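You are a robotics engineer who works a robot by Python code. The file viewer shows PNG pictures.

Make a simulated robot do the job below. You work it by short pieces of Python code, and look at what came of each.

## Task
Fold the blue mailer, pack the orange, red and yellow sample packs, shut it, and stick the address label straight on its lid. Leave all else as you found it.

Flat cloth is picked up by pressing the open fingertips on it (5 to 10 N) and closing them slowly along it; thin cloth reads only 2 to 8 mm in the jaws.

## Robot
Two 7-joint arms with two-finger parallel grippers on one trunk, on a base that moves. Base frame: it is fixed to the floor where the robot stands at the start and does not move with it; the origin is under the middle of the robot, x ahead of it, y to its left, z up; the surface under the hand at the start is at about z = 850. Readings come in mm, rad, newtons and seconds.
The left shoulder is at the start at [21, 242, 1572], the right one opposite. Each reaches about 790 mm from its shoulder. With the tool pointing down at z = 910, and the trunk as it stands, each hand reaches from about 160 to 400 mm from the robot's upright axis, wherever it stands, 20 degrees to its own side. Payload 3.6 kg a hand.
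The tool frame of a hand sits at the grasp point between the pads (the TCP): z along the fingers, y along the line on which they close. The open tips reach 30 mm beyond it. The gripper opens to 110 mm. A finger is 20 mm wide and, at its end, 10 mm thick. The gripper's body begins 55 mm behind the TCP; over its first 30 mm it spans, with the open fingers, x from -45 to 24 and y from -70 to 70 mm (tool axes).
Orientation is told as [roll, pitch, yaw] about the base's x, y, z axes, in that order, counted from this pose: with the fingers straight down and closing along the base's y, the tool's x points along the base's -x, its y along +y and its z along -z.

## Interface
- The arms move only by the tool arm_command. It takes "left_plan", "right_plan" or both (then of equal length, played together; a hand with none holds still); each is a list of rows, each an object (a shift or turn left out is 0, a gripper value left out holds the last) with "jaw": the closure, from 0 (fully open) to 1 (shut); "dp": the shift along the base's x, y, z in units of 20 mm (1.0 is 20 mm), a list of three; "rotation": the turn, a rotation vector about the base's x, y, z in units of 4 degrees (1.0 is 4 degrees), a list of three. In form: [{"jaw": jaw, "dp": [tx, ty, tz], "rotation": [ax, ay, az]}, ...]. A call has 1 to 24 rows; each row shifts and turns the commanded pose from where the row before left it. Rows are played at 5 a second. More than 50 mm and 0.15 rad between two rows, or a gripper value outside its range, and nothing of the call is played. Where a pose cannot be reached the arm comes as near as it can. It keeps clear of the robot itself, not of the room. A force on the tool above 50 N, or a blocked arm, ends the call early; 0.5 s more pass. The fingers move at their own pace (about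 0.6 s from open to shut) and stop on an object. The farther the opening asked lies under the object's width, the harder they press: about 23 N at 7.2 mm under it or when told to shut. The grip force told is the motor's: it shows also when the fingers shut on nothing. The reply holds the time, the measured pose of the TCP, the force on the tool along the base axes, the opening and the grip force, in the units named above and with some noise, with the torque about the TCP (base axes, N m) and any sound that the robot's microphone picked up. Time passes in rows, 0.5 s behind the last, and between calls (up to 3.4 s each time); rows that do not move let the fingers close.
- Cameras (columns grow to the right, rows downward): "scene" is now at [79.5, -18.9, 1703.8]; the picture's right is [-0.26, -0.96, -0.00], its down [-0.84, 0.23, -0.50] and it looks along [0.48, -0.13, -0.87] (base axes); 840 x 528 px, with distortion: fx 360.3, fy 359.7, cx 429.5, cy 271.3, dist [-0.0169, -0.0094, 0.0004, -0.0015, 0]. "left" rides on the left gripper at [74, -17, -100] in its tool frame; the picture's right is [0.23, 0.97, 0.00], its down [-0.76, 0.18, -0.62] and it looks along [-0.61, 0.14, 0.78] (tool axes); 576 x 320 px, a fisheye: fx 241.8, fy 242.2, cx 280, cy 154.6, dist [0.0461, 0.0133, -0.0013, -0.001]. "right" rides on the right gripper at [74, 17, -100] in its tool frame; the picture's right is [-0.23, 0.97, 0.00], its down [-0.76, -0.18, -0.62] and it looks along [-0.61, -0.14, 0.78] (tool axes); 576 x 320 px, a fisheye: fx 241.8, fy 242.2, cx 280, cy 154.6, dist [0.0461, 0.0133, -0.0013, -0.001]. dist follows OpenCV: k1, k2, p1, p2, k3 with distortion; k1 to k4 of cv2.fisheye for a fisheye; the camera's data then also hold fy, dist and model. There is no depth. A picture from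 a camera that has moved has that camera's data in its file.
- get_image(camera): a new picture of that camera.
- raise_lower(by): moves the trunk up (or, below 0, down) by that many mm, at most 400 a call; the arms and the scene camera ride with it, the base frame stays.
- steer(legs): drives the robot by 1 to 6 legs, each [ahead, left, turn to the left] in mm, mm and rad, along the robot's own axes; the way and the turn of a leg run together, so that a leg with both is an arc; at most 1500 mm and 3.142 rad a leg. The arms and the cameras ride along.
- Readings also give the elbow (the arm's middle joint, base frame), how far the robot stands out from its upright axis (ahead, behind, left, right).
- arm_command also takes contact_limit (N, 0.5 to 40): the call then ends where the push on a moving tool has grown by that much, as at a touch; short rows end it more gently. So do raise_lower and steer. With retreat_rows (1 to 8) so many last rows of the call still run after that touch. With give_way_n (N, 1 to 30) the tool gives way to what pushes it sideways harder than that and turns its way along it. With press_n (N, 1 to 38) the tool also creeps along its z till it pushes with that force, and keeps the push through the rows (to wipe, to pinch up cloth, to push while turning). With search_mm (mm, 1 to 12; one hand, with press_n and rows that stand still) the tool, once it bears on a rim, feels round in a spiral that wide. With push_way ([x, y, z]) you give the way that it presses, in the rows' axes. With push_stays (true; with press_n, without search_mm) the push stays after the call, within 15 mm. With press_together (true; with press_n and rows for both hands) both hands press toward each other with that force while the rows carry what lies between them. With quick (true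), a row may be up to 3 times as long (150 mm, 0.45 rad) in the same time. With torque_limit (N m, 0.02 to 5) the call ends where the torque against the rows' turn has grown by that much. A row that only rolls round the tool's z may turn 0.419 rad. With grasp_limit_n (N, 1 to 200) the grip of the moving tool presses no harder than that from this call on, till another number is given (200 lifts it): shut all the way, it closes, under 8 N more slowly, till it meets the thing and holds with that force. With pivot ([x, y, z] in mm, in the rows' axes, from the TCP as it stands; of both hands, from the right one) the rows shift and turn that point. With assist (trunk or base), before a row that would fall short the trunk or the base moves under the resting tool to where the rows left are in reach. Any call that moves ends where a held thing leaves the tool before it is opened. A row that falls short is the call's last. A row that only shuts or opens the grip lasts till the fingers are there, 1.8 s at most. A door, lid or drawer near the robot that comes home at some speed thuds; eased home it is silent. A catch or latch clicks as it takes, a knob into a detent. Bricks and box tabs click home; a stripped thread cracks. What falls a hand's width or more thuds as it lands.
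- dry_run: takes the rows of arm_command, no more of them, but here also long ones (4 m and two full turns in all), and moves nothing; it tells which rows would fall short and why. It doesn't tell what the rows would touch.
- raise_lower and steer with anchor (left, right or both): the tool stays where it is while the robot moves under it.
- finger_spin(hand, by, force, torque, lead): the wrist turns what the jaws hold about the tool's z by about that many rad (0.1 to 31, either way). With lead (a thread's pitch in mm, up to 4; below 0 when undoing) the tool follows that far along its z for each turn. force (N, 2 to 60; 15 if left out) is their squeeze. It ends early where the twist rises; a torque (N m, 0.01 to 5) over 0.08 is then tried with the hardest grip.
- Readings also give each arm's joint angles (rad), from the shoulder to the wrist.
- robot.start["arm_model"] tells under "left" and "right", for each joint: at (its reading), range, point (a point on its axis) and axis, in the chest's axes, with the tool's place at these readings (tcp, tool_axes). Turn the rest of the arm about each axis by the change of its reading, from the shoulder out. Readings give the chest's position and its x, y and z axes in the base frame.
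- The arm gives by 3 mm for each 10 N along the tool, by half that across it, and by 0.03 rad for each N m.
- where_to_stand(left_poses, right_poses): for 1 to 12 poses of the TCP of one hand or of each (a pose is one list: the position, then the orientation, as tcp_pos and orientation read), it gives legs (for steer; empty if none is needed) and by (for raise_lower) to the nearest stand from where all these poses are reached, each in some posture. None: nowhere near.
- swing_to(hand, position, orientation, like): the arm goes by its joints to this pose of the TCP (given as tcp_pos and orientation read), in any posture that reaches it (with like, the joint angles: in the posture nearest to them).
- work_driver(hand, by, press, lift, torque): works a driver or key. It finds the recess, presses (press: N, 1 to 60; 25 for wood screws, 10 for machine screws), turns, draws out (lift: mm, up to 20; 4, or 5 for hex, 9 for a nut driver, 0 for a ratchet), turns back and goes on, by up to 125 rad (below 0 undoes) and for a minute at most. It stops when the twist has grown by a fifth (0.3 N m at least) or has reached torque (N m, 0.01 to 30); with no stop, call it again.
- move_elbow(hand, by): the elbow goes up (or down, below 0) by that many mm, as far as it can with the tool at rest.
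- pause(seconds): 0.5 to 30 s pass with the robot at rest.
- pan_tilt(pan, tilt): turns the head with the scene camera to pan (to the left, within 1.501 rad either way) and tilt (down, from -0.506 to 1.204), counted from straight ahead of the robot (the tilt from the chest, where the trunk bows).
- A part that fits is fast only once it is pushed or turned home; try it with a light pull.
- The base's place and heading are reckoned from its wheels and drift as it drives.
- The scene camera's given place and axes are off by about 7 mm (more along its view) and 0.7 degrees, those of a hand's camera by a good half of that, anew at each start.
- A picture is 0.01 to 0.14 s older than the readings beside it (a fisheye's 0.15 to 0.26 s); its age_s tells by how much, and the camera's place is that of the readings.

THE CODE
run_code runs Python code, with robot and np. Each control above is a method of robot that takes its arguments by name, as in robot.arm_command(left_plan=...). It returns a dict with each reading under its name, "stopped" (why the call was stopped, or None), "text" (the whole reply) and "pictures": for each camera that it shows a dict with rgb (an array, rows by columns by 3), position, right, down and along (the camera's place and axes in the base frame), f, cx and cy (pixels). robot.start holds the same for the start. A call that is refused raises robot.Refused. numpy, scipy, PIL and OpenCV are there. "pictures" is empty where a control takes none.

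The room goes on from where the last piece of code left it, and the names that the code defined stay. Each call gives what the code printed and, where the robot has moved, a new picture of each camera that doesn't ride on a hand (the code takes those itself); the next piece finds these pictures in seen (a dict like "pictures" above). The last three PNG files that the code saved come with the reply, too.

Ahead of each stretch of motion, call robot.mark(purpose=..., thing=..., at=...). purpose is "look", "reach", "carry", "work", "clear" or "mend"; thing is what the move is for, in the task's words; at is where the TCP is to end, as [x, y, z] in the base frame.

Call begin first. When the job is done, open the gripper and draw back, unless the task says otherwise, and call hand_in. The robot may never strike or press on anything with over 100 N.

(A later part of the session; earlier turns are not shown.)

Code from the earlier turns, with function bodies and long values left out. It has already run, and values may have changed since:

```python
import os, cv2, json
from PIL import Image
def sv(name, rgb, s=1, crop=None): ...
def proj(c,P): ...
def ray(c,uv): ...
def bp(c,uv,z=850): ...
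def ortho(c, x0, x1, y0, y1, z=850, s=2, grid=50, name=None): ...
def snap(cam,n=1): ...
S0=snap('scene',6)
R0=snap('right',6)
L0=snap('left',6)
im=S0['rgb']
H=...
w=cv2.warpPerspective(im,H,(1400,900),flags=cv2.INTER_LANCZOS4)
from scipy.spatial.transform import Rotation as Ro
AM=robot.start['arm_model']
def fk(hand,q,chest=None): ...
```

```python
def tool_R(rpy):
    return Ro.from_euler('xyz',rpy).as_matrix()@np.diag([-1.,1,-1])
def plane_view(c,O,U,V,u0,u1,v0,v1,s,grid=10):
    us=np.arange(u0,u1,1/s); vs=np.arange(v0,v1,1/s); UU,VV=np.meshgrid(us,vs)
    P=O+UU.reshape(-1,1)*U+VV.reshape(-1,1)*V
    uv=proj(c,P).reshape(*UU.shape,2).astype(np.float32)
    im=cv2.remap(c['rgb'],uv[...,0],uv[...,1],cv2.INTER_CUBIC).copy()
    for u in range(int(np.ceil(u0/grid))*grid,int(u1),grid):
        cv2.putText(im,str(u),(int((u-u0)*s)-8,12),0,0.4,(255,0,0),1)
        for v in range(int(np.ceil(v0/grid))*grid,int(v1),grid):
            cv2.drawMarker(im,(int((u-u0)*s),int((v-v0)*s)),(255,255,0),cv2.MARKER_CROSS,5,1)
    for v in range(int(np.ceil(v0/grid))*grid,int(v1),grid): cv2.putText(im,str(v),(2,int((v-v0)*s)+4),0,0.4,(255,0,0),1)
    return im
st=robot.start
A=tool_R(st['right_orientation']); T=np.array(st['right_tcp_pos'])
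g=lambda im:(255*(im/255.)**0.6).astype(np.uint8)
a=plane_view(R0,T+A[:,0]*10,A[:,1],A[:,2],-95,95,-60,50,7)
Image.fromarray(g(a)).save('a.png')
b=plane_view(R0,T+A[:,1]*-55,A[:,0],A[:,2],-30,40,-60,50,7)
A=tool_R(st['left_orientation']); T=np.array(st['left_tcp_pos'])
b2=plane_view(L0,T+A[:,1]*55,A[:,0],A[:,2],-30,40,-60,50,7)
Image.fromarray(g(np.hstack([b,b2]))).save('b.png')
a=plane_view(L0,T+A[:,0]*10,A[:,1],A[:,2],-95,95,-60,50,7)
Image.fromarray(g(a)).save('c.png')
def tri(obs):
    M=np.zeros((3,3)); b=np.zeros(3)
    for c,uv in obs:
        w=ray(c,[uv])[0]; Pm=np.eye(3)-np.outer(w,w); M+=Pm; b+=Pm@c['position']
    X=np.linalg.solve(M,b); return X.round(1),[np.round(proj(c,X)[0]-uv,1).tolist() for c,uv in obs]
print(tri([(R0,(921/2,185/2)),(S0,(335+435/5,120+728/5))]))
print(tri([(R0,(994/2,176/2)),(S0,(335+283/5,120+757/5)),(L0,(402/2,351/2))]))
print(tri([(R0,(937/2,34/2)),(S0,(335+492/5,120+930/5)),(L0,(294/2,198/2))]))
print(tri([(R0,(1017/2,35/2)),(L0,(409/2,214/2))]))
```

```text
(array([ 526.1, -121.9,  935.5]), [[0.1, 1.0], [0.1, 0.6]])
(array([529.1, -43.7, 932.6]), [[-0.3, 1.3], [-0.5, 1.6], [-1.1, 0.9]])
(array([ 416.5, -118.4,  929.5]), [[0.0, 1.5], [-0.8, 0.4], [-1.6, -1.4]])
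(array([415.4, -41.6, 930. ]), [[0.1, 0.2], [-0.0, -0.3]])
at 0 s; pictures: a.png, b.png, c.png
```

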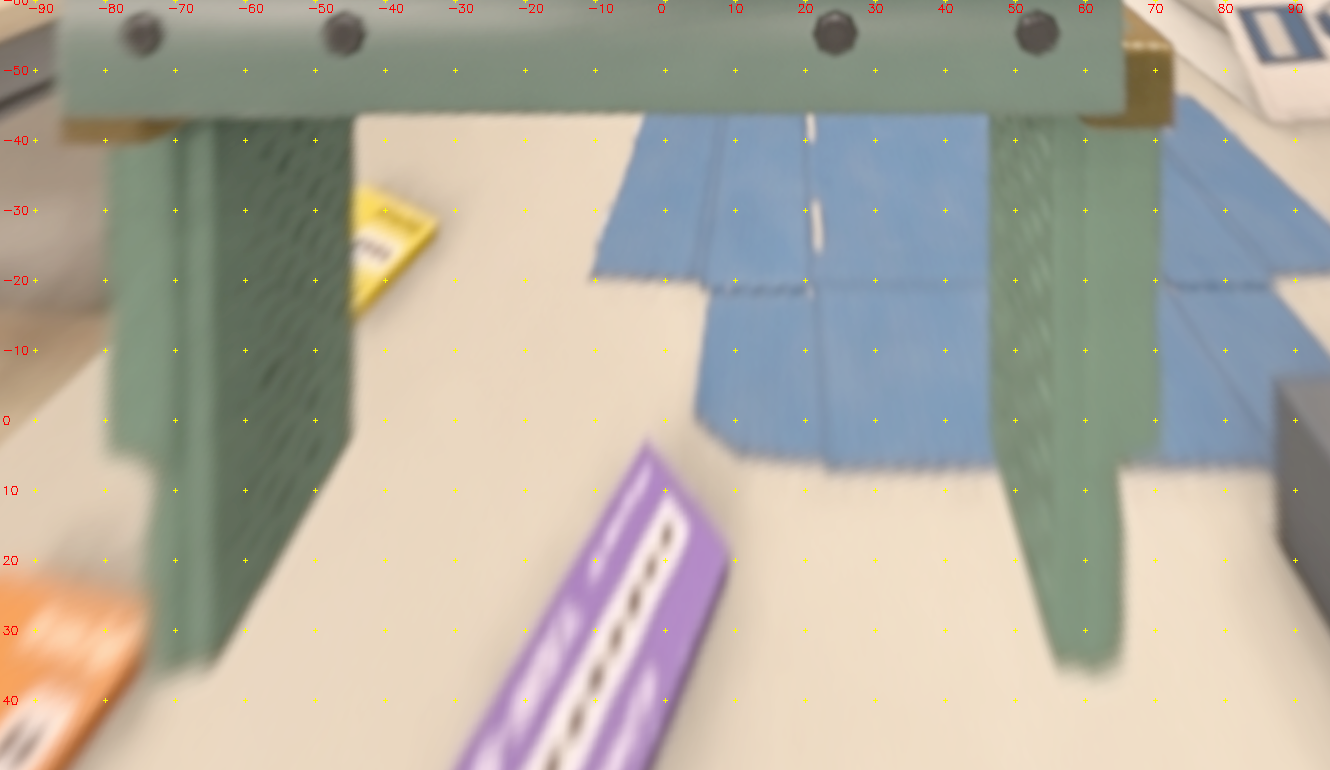

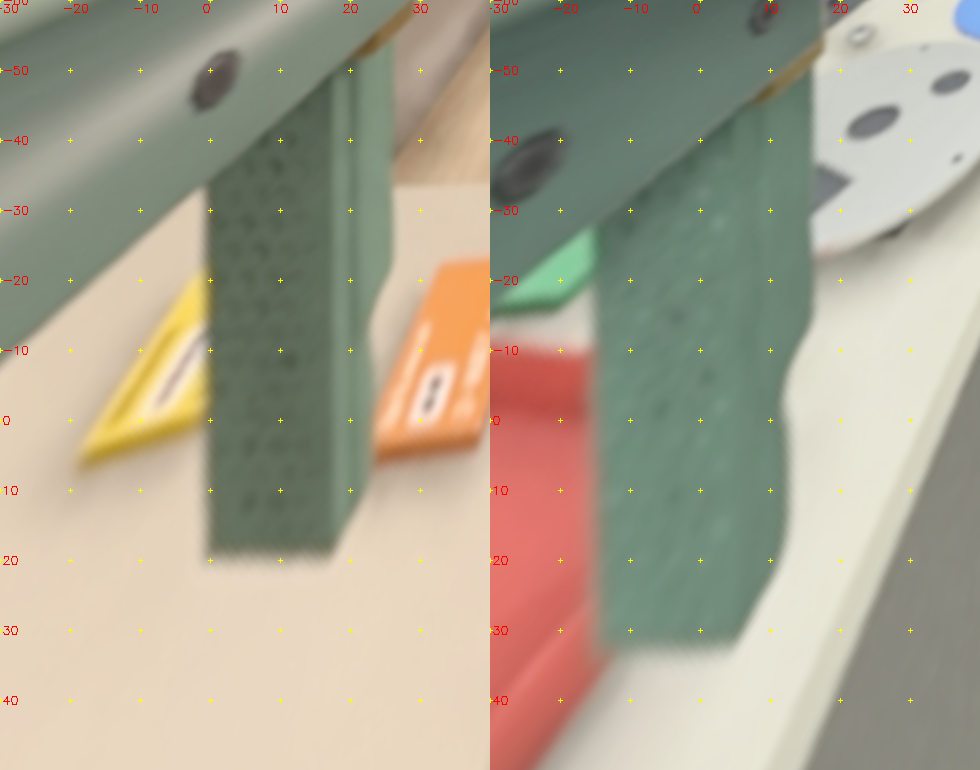

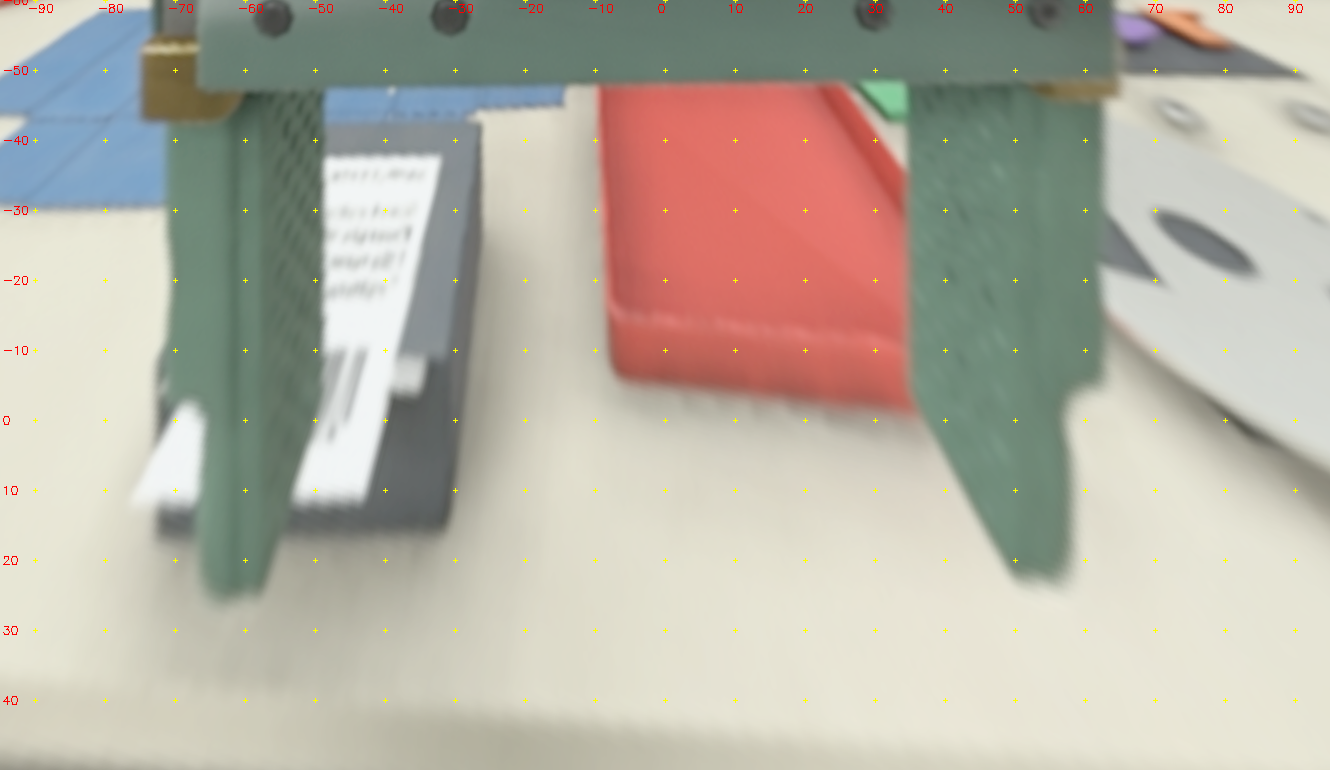

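```python
ST={}
def upd(r,show=True):
    ST.update({k:v for k,v in r.items() if k not in('pictures','text')})
    if show:
        s='t=%s stopped=%s'%(r.get('clock'),r.get('stopped'))
        for h in('left','right'):
            if h+'_tcp_pos' in r: s+='\n %s p=%s o=%s F=%s M=%s open=%s gf=%s elbow=%s'%(h[0],r[h+'_tcp_pos'],np.degrees(r[h+'_orientation']).round(1).tolist(),r[h+'_contact_force'],r[h+'_moment'],r[h+'_opening'],r[h+'_finger_force'],r[h+'_elbow'])
        known=('clock','left_','right_','trunk travel','robot x','stands out','chest ','head pan')
        ex=[l for l in r['text'].split('\n') if not l.startswith(known)]
        print(s,ex)
    return r
upd(robot.start,False)
robot.mark(purpose="reach",thing="blue mailer",at=[627,-195,1079])
r=upd(robot.raise_lower(by=-280,anchor="both")); print(r['text'])
```

```text
t=0.8 stopped=None
 l p=[347.1, 32.9, 1079.4] o=[0.0, -0.1, -0.1] F=[0.4, -0.1, -0.1] M=[0.01, 0.0, 0.01] open=110.0 gf=0.1 elbow=[107.9, 191.6, 1268.6]
 r p=[428.4, -375.9, 1123.7] o=[0.1, 0.1, 0.0] F=[0.5, -0.5, 0.3] M=[0.01, -0.01, -0.02] open=110.3 gf=0.1 elbow=[173.2, -469.9, 1414.9] ['left hand out of reach, approached as far as the arm can: row 1']
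clock: 0.8
left_tcp_pos: [347.1, 32.9, 1079.4]
left_orientation: [0.0, -0.001, -0.001]
left_contact_force: [0.4, -0.1, -0.1]
left_moment: [0.01, 0.0, 0.01]
left_opening: 110.0
left_finger_force: 0.1
left_joint angles: [0.202, -0.101, -0.581, 1.447, 0.719, -2.056, 1.283]
left_elbow: [107.9, 191.6, 1268.6]
left hand out of reach, approached as far as the arm can: row 1
right_tcp_pos: [428.4, -375.9, 1123.7]
right_orientation: [0.001, 0.001, 0.0]
right_contact_force: [0.5, -0.5, 0.3]
right_moment: [0.01, -0.01, -0.02]
right_opening: 110.3
right_finger_force: 0.1
right_joint angles: [0.73, 0.899, -1.115, 1.393, 1.548, -1.491, 0.881]
right_elbow: [173.2, -469.9, 1414.9]
trunk travel left (down, up): [-678.0, 85.0]
robot x, y, heading: [4.1, -1.6, 0.001]
stands out: [487.0, 270.0, 300.0, 541.0]
chest position: [1.6, -0.1, 1566.7]
chest axes: [[1.0, 0.0, -0.002], [0.0, 1.0, 0.0001], [0.002, -0.0001, 1.0]]
head pan, tilt: [-0.267, 1.047]
at 1 s; pictures: scene
```

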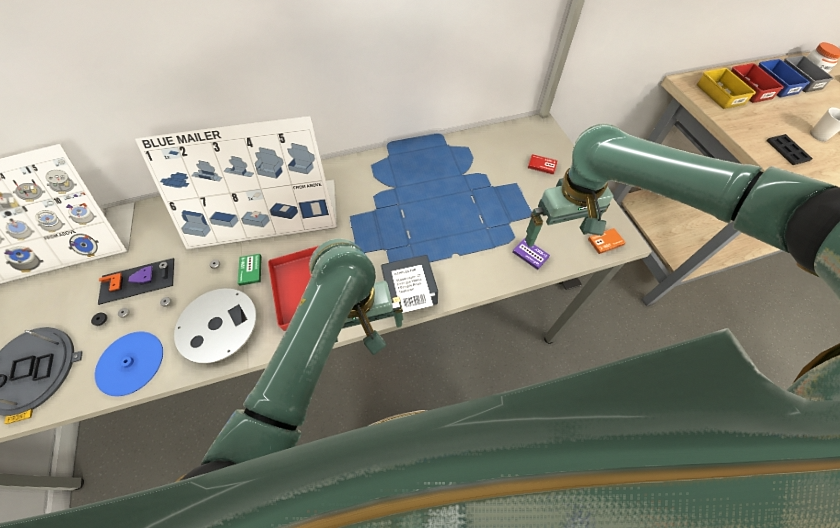

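```python
from scipy.spatial.transform import Slerp
D0=np.diag([-1.,1,-1])
def Rz(d): return Ro.from_euler('z',d,degrees=True).as_matrix()
def Ry(d): return Ro.from_euler('y',d,degrees=True).as_matrix()
def Rx(d): return Ro.from_euler('x',d,degrees=True).as_matrix()
def cur(h): return np.array(ST[h+'_tcp_pos'],float),tool_R(ST[h+'_orientation'])
def rpy(A): return Ro.from_matrix(A@D0).as_euler('xyz')
def tip(h):
    p,A=cur(h); return p+30*A[:,2]
def jaw(o): return float(np.clip(1-o/110.,0,1))
def rows_from(p0,A0,poses):
    rows=[]
    for p,A,o in poses:
        r={'dp':((p-p0)/20).tolist(),'rotation':(np.degrees(Ro.from_matrix(A@A0.T).as_rotvec())/4).tolist()}
        if o is not None: r['jaw']=jaw(o)
        rows.append(r); p0,A0=p,A
    return rows
def path(p0,A0,wps,v=35,w=7.0,n=None,rnd=0.0,ease=True):
    # wps: (tcp,A,opening). dense polyline, corners rounded by rnd (mm), resampled
    P=[np.array(p0,float)];RR=[A0];O=[None]
    for p,A,o in wps:
        P.append(np.array(p,float));RR.append(RR[-1] if A is None else A);O.append(o)
    seg=[max(np.linalg.norm(P[i+1]-P[i])/v,np.degrees(Ro.from_matrix(RR[i+1]@RR[i].T).magnitude())/w,1e-3) for i in range(len(P)-1)]
    s=np.r_[0,np.cumsum(seg)]; N=n or max(1,int(np.ceil(s[-1]*(1.15 if ease and s[-1]>2 else 1))))
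    t=np.linspace(0,1,N+1)[1:]
    if ease and N>3:
        vv=np.ones(N); vv[0]=vv[-1]=0.55; t=np.cumsum(vv)/vv.sum()
    t=np.minimum(t*s[-1],s[-1]); sl=Slerp(s,Ro.from_matrix(RR)); P=np.array(P); out=[]
    for x in t:
        hw=min(rnd/v,x,s[-1]-x); xs=np.linspace(x-hw,x+hw,9)
        p=np.array([np.interp(xs,s,P[:,k]).mean() for k in range(3)])
        i=min(np.searchsorted(s,x-1e-9),len(O)-1); o=None
        for j in range(i+1):
            if O[j] is not None:o=O[j]
        out.append((p,sl([x])[0].as_matrix(),o))
    return out
def plan(L=None,R=None,**k):
    ps={}
    for h,w in(('left',L),('right',R)):
        if w is not None: ps[h]=path(*cur(h),w,**k)
    if len(ps)==2:
        n=max(len(p) for p in ps.values()); k2=dict(k);k2['n']=n
        ps={h:path(*cur(h),w,**k2) for h,w in(('left',L),('right',R))}
    return {h+'_plan':rows_from(*cur(h),p) for h,p in ps.items()}
def dry(pl):
    n=len(next(iter(pl.values())))
    if n>24:
        pl={k:[{'dp':np.sum([r['dp'] for r in v[i:i+3]],0).tolist(),'rotation':(np.degrees(Ro.from_matrix(np.linalg.multi_dot([np.eye(3)]+[Ro.from_rotvec(np.radians(np.array(r['rotation'])*4)).as_matrix() for r in v[i:i+3][::-1]])).as_rotvec())/4).tolist()} for i in range(0,n,3)] for k,v in pl.items()}
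    print(n,'rows:',robot.dry_run(**pl)['text'])
def run(pl,show=True,**k):
    n=len(next(iter(pl.values()))); m=int(np.ceil(n/24)); sz=int(np.ceil(n/m))
    for i in range(0,n,sz):
        r=robot.arm_command(**{a:b[i:i+sz] for a,b in pl.items()},**k)
        bad=r['stopped'] or 'out of reach' in r['text']
        upd(r,show or bad)
        if bad: break
    return r
pl=plan(L=[([470,95,1060],D0,0)],R=[([350,-170,1060],D0,None)]); dry(pl)
```

```text
8 rows: every row is in reach
at 1 s; pictures: scene
```

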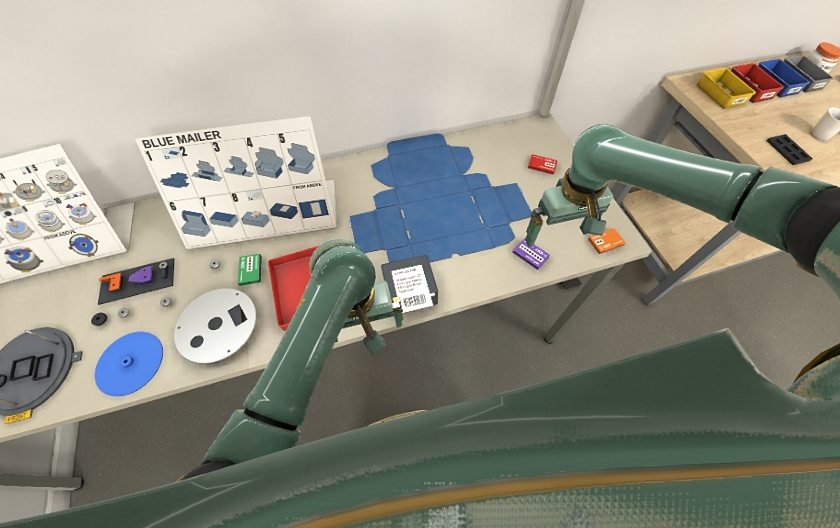

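```python
pl=plan(L=[([480,110,1060],Rz(-90)@D0,70)],R=[([370,-140,1060],Rz(90)@D0,70)],w=7.5); dry(pl)
robot.mark(purpose="reach",thing="blue mailer",at=[480,110,1060])
r=run(pl)
if not r['stopped']:
    r=upd(robot.raise_lower(by=-280,anchor="both")); print(r['text'])
```

```text
14 rows: every row is in reach
t=4.1 stopped=None
 l p=[478.6, 111.3, 1058.9] o=[-0.2, 0.0, -89.9] F=[1.1, -0.4, 0.3] M=[-0.01, 0.03, -0.03] open=70.1 gf=0.0 elbow=[237.2, 240.8, 1338.5]
 r p=[369.6, -138.6, 1058.9] o=[0.1, 0.0, 89.9] F=[0.2, 0.0, 0.8] M=[0.03, 0.02, -0.03] open=70.4 gf=0.1 elbow=[210.9, -363.5, 1350.5] ["left joints allow a turn about the tool's z of: [2.443, -3.84]", "right joints allow a turn about the tool's z of: [3.665, -2.967]"]
t=8.7 stopped=None
 l p=[479.3, 109.7, 1060.1] o=[-0.2, 0.0, -89.8] F=[-0.2, 0.9, -0.2] M=[0.02, 0.01, 0.03] open=70.1 gf=0.0 elbow=[315.9, 323.6, 1141.8]
 r p=[369.9, -139.3, 1059.0] o=[-0.2, -0.1, 90.2] F=[0.2, 0.7, -0.3] M=[-0.01, 0.03, -0.02] open=70.4 gf=0.1 elbow=[295.3, -419.0, 1218.7] []
clock: 8.7
left_tcp_pos: [479.3, 109.7, 1060.1]
left_orientation: [-0.003, 0.0, -1.568]
left_contact_force: [-0.2, 0.9, -0.2]
left_moment: [0.02, 0.01, 0.03]
left_opening: 70.1
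left_finger_force: 0.0
left_joint angles: [1.107, 0.344, -0.922, 1.637, 2.161, -2.66, 0.555]
left_elbow: [315.9, 323.6, 1141.8]
right_tcp_pos: [369.9, -139.3, 1059.0]
right_orientation: [-0.003, -0.002, 1.575]
right_contact_force: [0.2, 0.7, -0.3]
right_moment: [-0.01, 0.03, -0.02]
right_opening: 70.4
right_finger_force: 0.1
right_joint angles: [1.354, 0.691, -1.358, 2.143, 2.119, -2.114, 0.565]
right_elbow: [295.3, -419.0, 1218.7]
trunk travel left (down, up): [-398.0, 365.0]
robot x, y, heading: [4.1, -1.6, 0.001]
stands out: [538.0, 270.0, 399.0, 486.0]
chest position: [28.7, 1.2, 1285.1]
chest axes: [[0.9972, 0.0, -0.0744], [0.0, 1.0, 0.0], [0.0744, 0.0, 0.9972]]
head pan, tilt: [-0.267, 1.047]
at 9 s; pictures: scene
```

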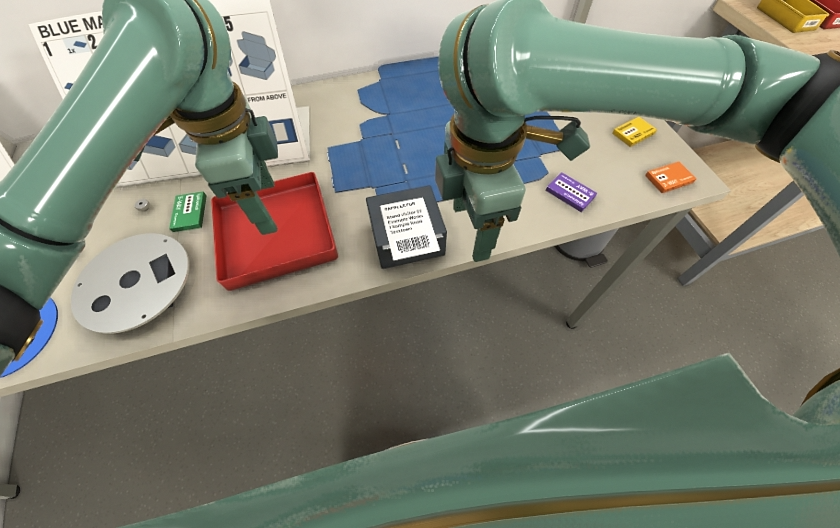

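```python
def snapall(n=3):
    d={}
    for c in('scene','left','right'):
        d[c]=snap(c,n)
        if c!='scene': d[c]['tcp'],d[c]['A']=cur(c)
    return d
P1=snapall()
robot.mark(purpose="reach",thing="blue mailer",at=[725,-117,1060])
r=upd(robot.steer(legs=[[246,-226,0]])); print(r['text'])
P2=snapall()
sv('l.png',P2['left']['rgb'],2); sv('r.png',P2['right']['rgb'],2)
```

```text
t=12.2 stopped=None
 l p=[722.0, -109.1, 1058.5] o=[-0.1, 0.1, -89.8] F=[-0.4, 0.3, 1.2] M=[0.0, 0.01, -0.01] open=70.1 gf=0.1 elbow=[555.6, 104.1, 1143.4]
 r p=[612.5, -361.0, 1059.4] o=[-0.2, -0.2, 90.4] F=[1.0, -0.8, -0.4] M=[0.03, -0.01, 0.02] open=70.4 gf=0.2 elbow=[537.7, -639.0, 1215.9] []
clock: 12.2
left_tcp_pos: [722.0, -109.1, 1058.5]
left_orientation: [-0.002, 0.002, -1.568]
left_contact_force: [-0.4, 0.3, 1.2]
left_moment: [0.0, 0.01, -0.01]
left_opening: 70.1
left_finger_force: 0.1
left_joint angles: [1.105, 0.34, -0.92, 1.635, 2.159, -2.66, 0.553]
left_elbow: [555.6, 104.1, 1143.4]
right_tcp_pos: [612.5, -361.0, 1059.4]
right_orientation: [-0.003, -0.004, 1.577]
right_contact_force: [1.0, -0.8, -0.4]
right_moment: [0.03, -0.01, 0.02]
right_opening: 70.4
right_finger_force: 0.2
right_joint angles: [1.351, 0.691, -1.358, 2.143, 2.117, -2.114, 0.564]
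right_elbow: [537.7, -639.0, 1215.9]
trunk travel left (down, up): [-399.0, 364.0]
robot x, y, heading: [242.2, -217.1, -0.002]
stands out: [539.0, 314.0, 397.0, 486.0]
chest position: [269.4, -221.0, 1284.3]
chest axes: [[0.9972, 0.0007, -0.0744], [-0.0006, 1.0, 0.0009], [0.0744, -0.0009, 0.9972]]
head pan, tilt: [-0.267, 1.047]
at 12 s; pictures: scene, l.png, r.png
```

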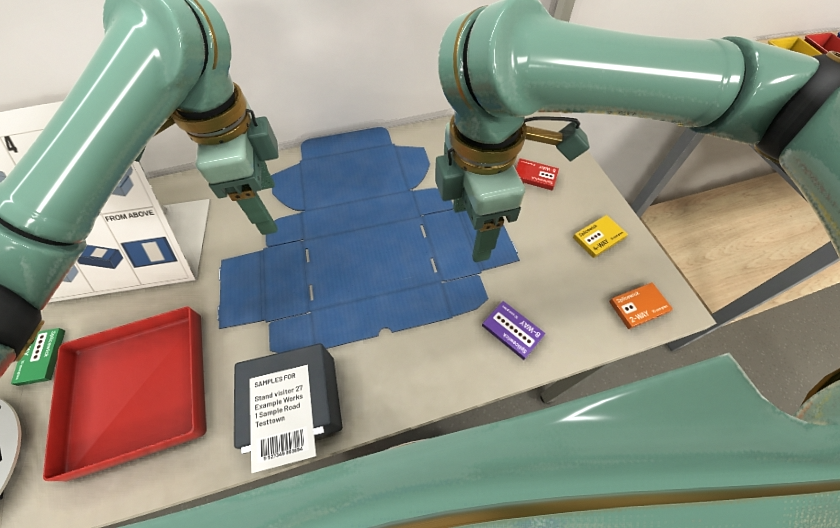

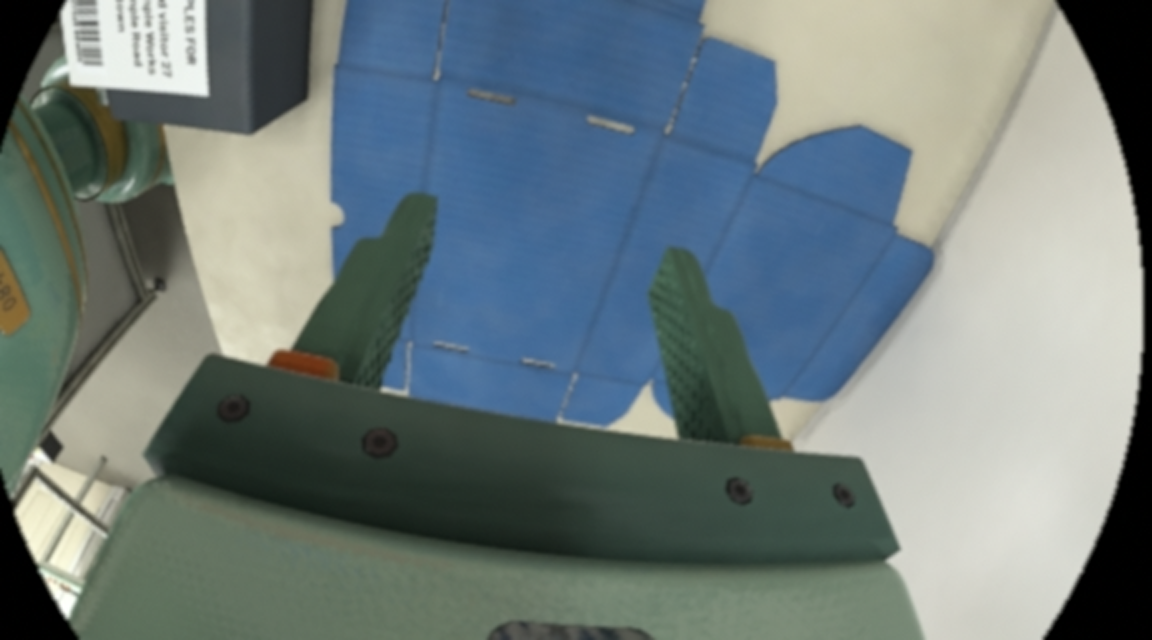

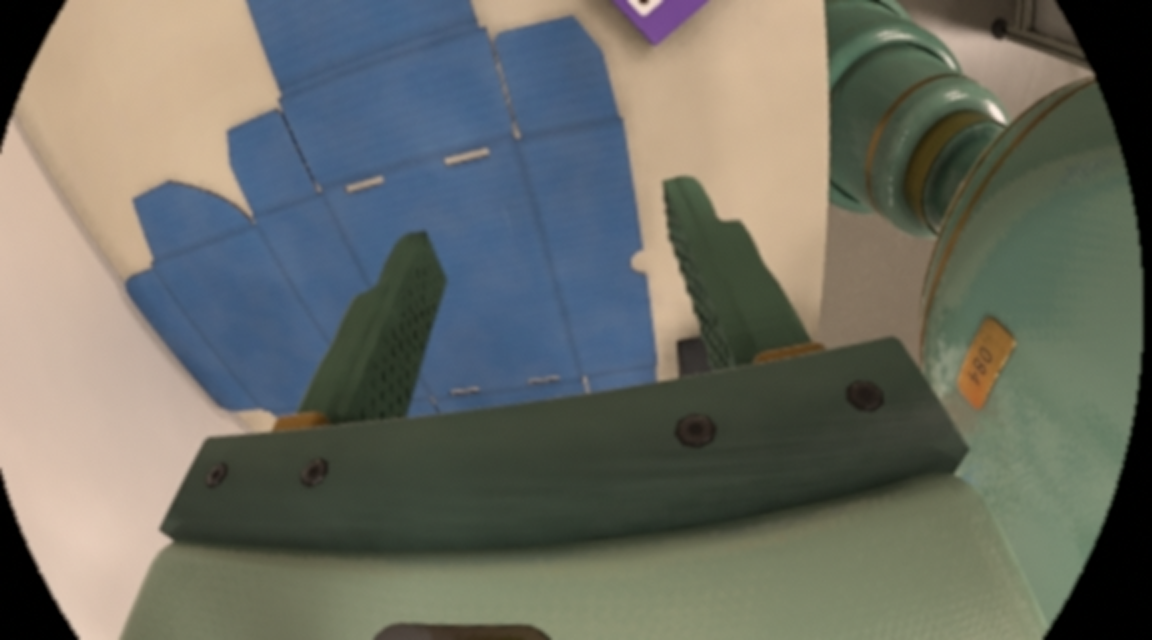

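```python
ortho(P2['scene'],520,1110,-540,80,z=852,s=2,name='a.png')
ortho(P2['left'],520,1110,-540,80,z=852,s=2,name='b.png')
ortho(P2['right'],520,1110,-540,80,z=852,s=2,name='c.png')
```

```text
at 12 s; pictures: a.png, b.png, c.png
```

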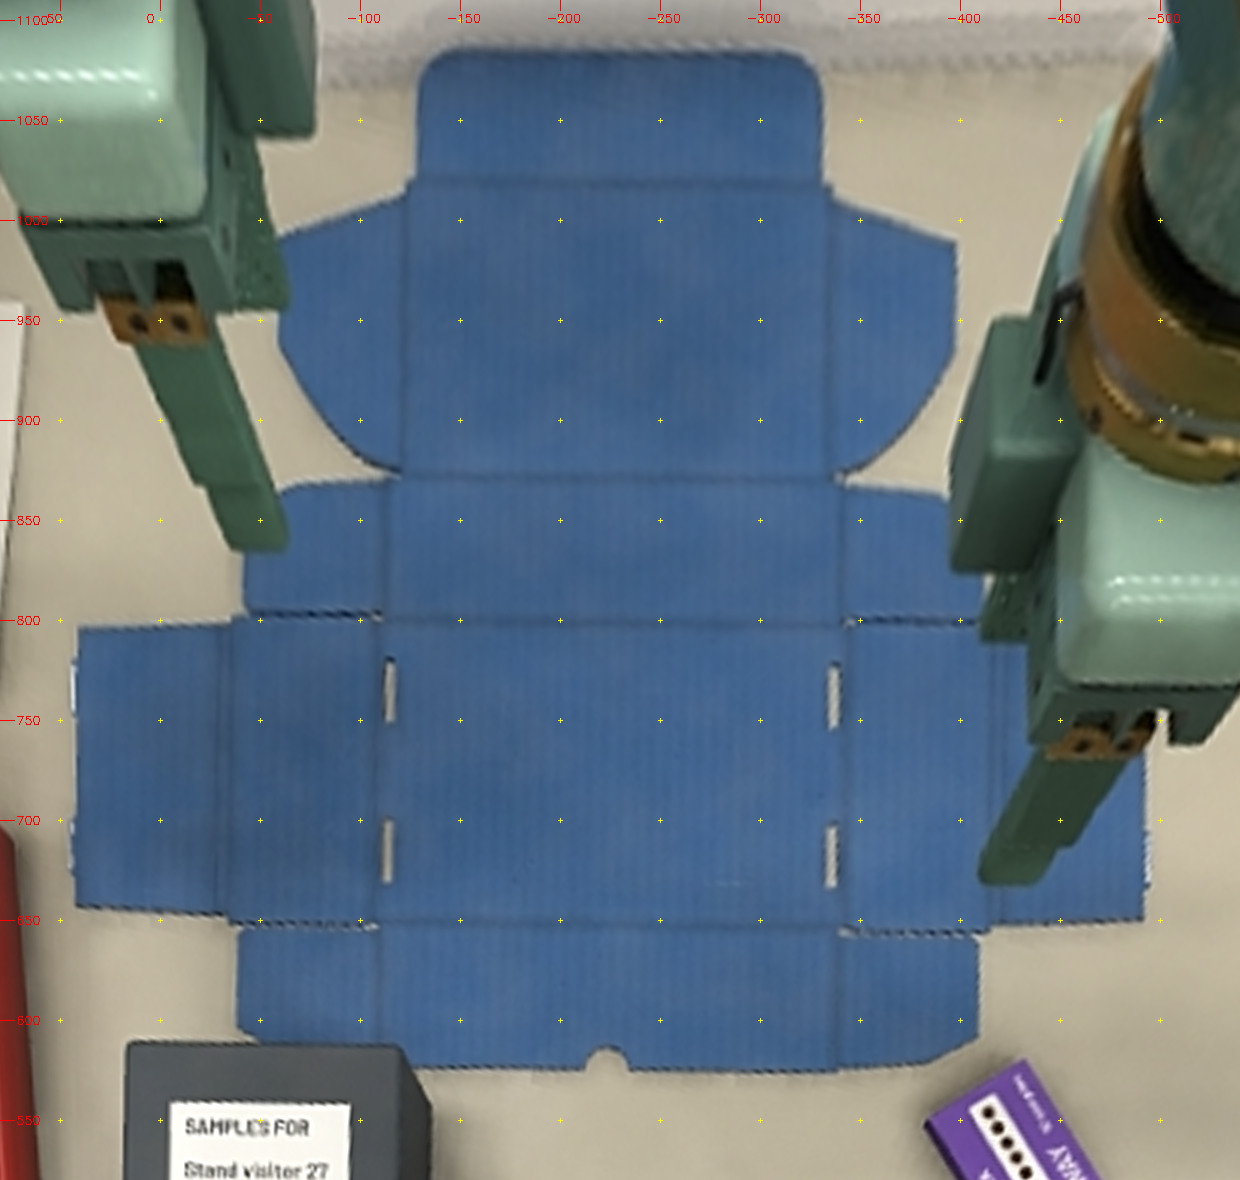

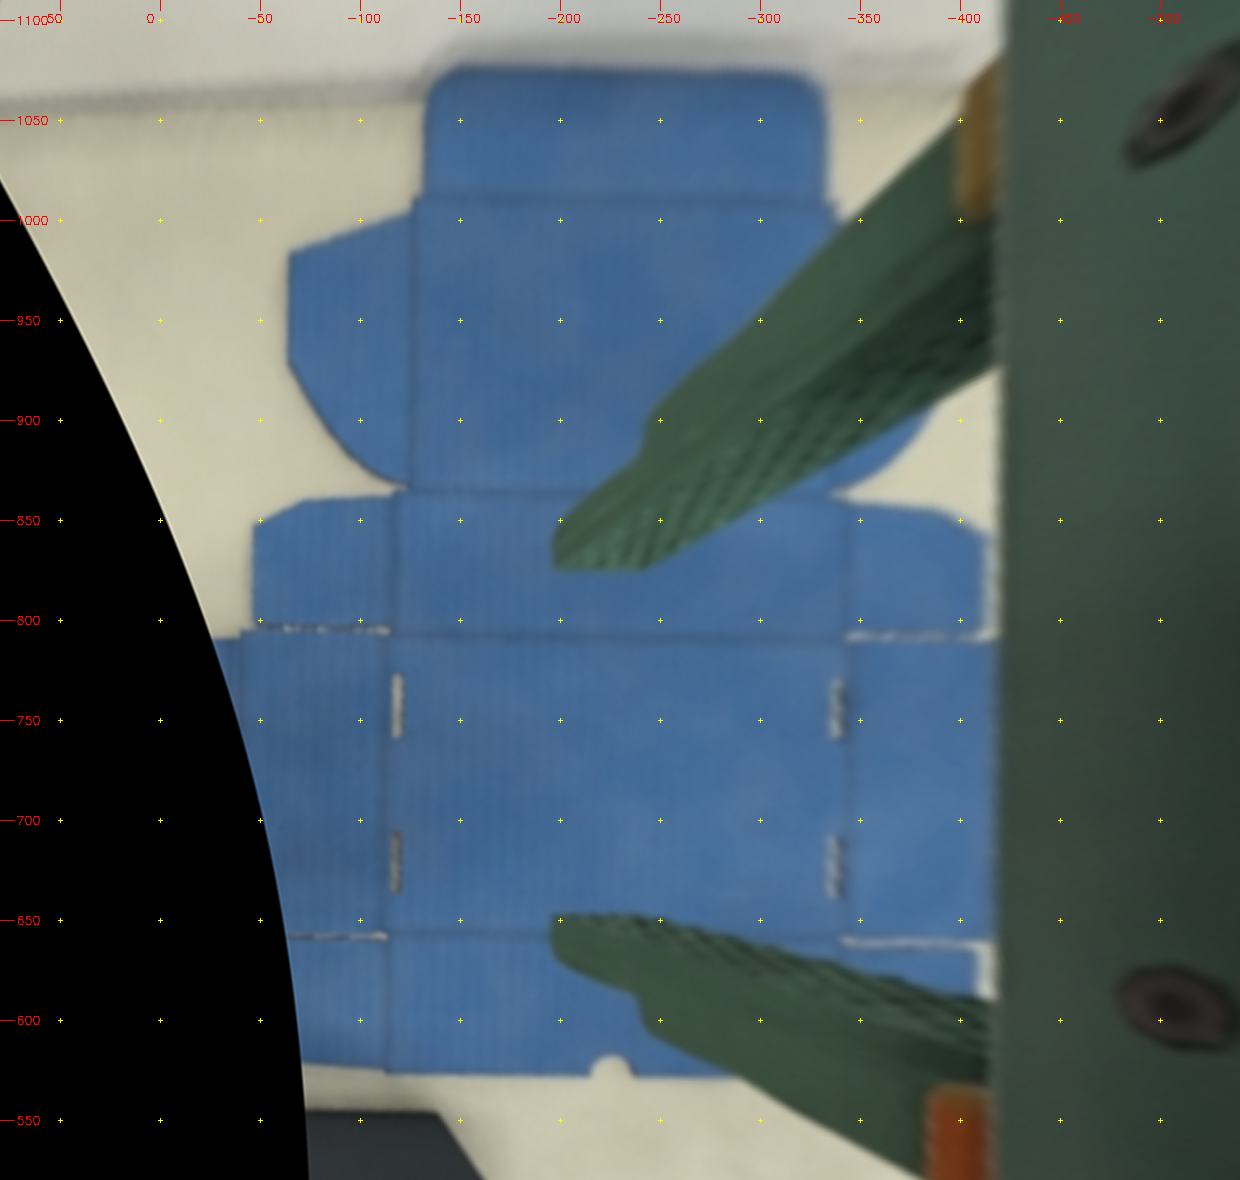

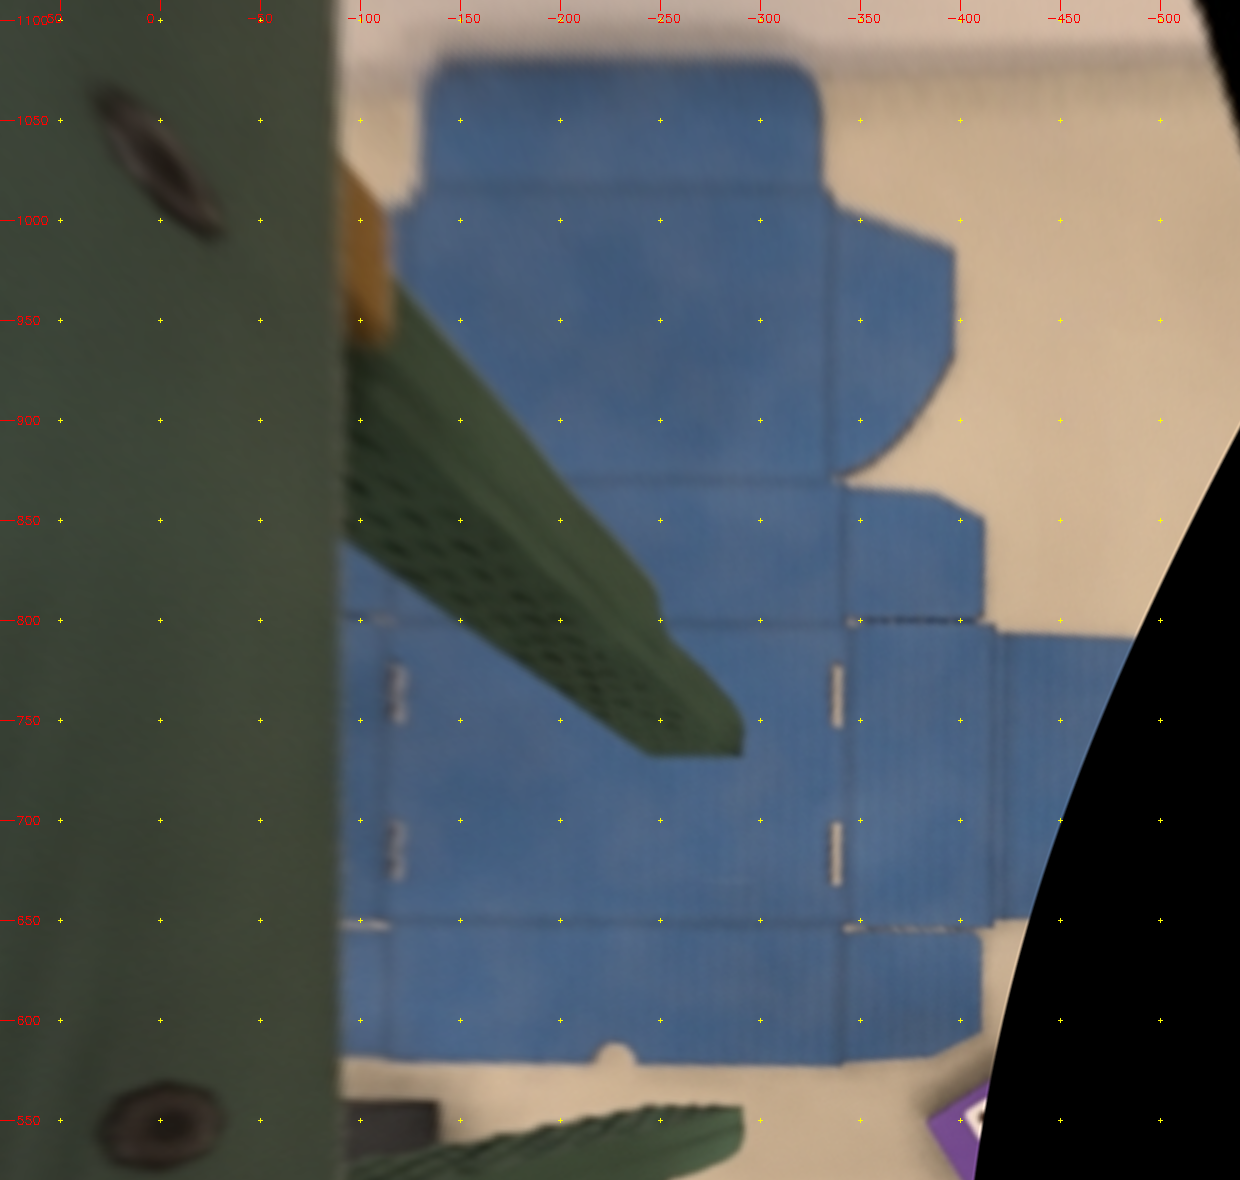

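```python
def zoom(c,x0,y0,x1,y1,s=8,step=10,pts=None,gam=0.7):
    im=cv2.resize(c['rgb'][y0:y1,x0:x1],None,fx=s,fy=s,interpolation=cv2.INTER_CUBIC)
    im=np.ascontiguousarray((255*(im/255.)**gam).astype(np.uint8))
    f=lambda u,v:(int(round((u-x0+0.5)*s)),int(round((v-y0+0.5)*s)))
    for u in range((x0//step+1)*step,x1,step):
        cv2.putText(im,str(u),(f(u,0)[0]-10,10),0,0.35,(255,0,0),1)
        for v in range((y0//step+1)*step,y1,step): cv2.drawMarker(im,f(u,v),(255,255,0),cv2.MARKER_CROSS,3,1)
    for v in range((y0//step+1)*step,y1,step): cv2.putText(im,str(v),(0,f(0,v)[1]+4),0,0.35,(255,0,0),1)
    if pts is not None:
        for u,v in proj(c,pts): cv2.circle(im,f(u,v),3,(255,0,255),1)
    return im
def fpts(T,A,o): return np.array([T+A@np.array([x,sg*(o/2+d),30]) for sg in(-1,1) for x in(10,-10) for d in(0,10)])
L0['tcp'],L0['A']=np.array(st['left_tcp_pos']),tool_R(st['left_orientation'])
R0['tcp'],R0['A']=np.array(st['right_tcp_pos']),tool_R(st['right_orientation'])
Image.fromarray(np.vstack([zoom(L0,150,80,400,170,6,pts=fpts(L0['tcp'],L0['A'],110)),zoom(P2['left'],150,80,400,170,6,pts=fpts(P2['left']['tcp'],P2['left']['A'],70.1))])).save('a.png')
Image.fromarray(np.vstack([zoom(R0,160,70,410,160,6,pts=fpts(R0['tcp'],R0['A'],110.3)),zoom(P2['right'],160,70,410,160,6,pts=fpts(P2['right']['tcp'],P2['right']['A'],70.4))])).save('b.png')
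c=P2['scene']
Image.fromarray(np.hstack([zoom(c,215,170,305,270,8,pts=fpts(P2['left']['tcp'],P2['left']['A'],70.1)),zoom(c,440,180,530,280,8,pts=fpts(P2['right']['tcp'],P2['right']['A'],70.4))])).save('c.png')
```

```text
at 12 s; pictures: a.png, b.png, c.png
```

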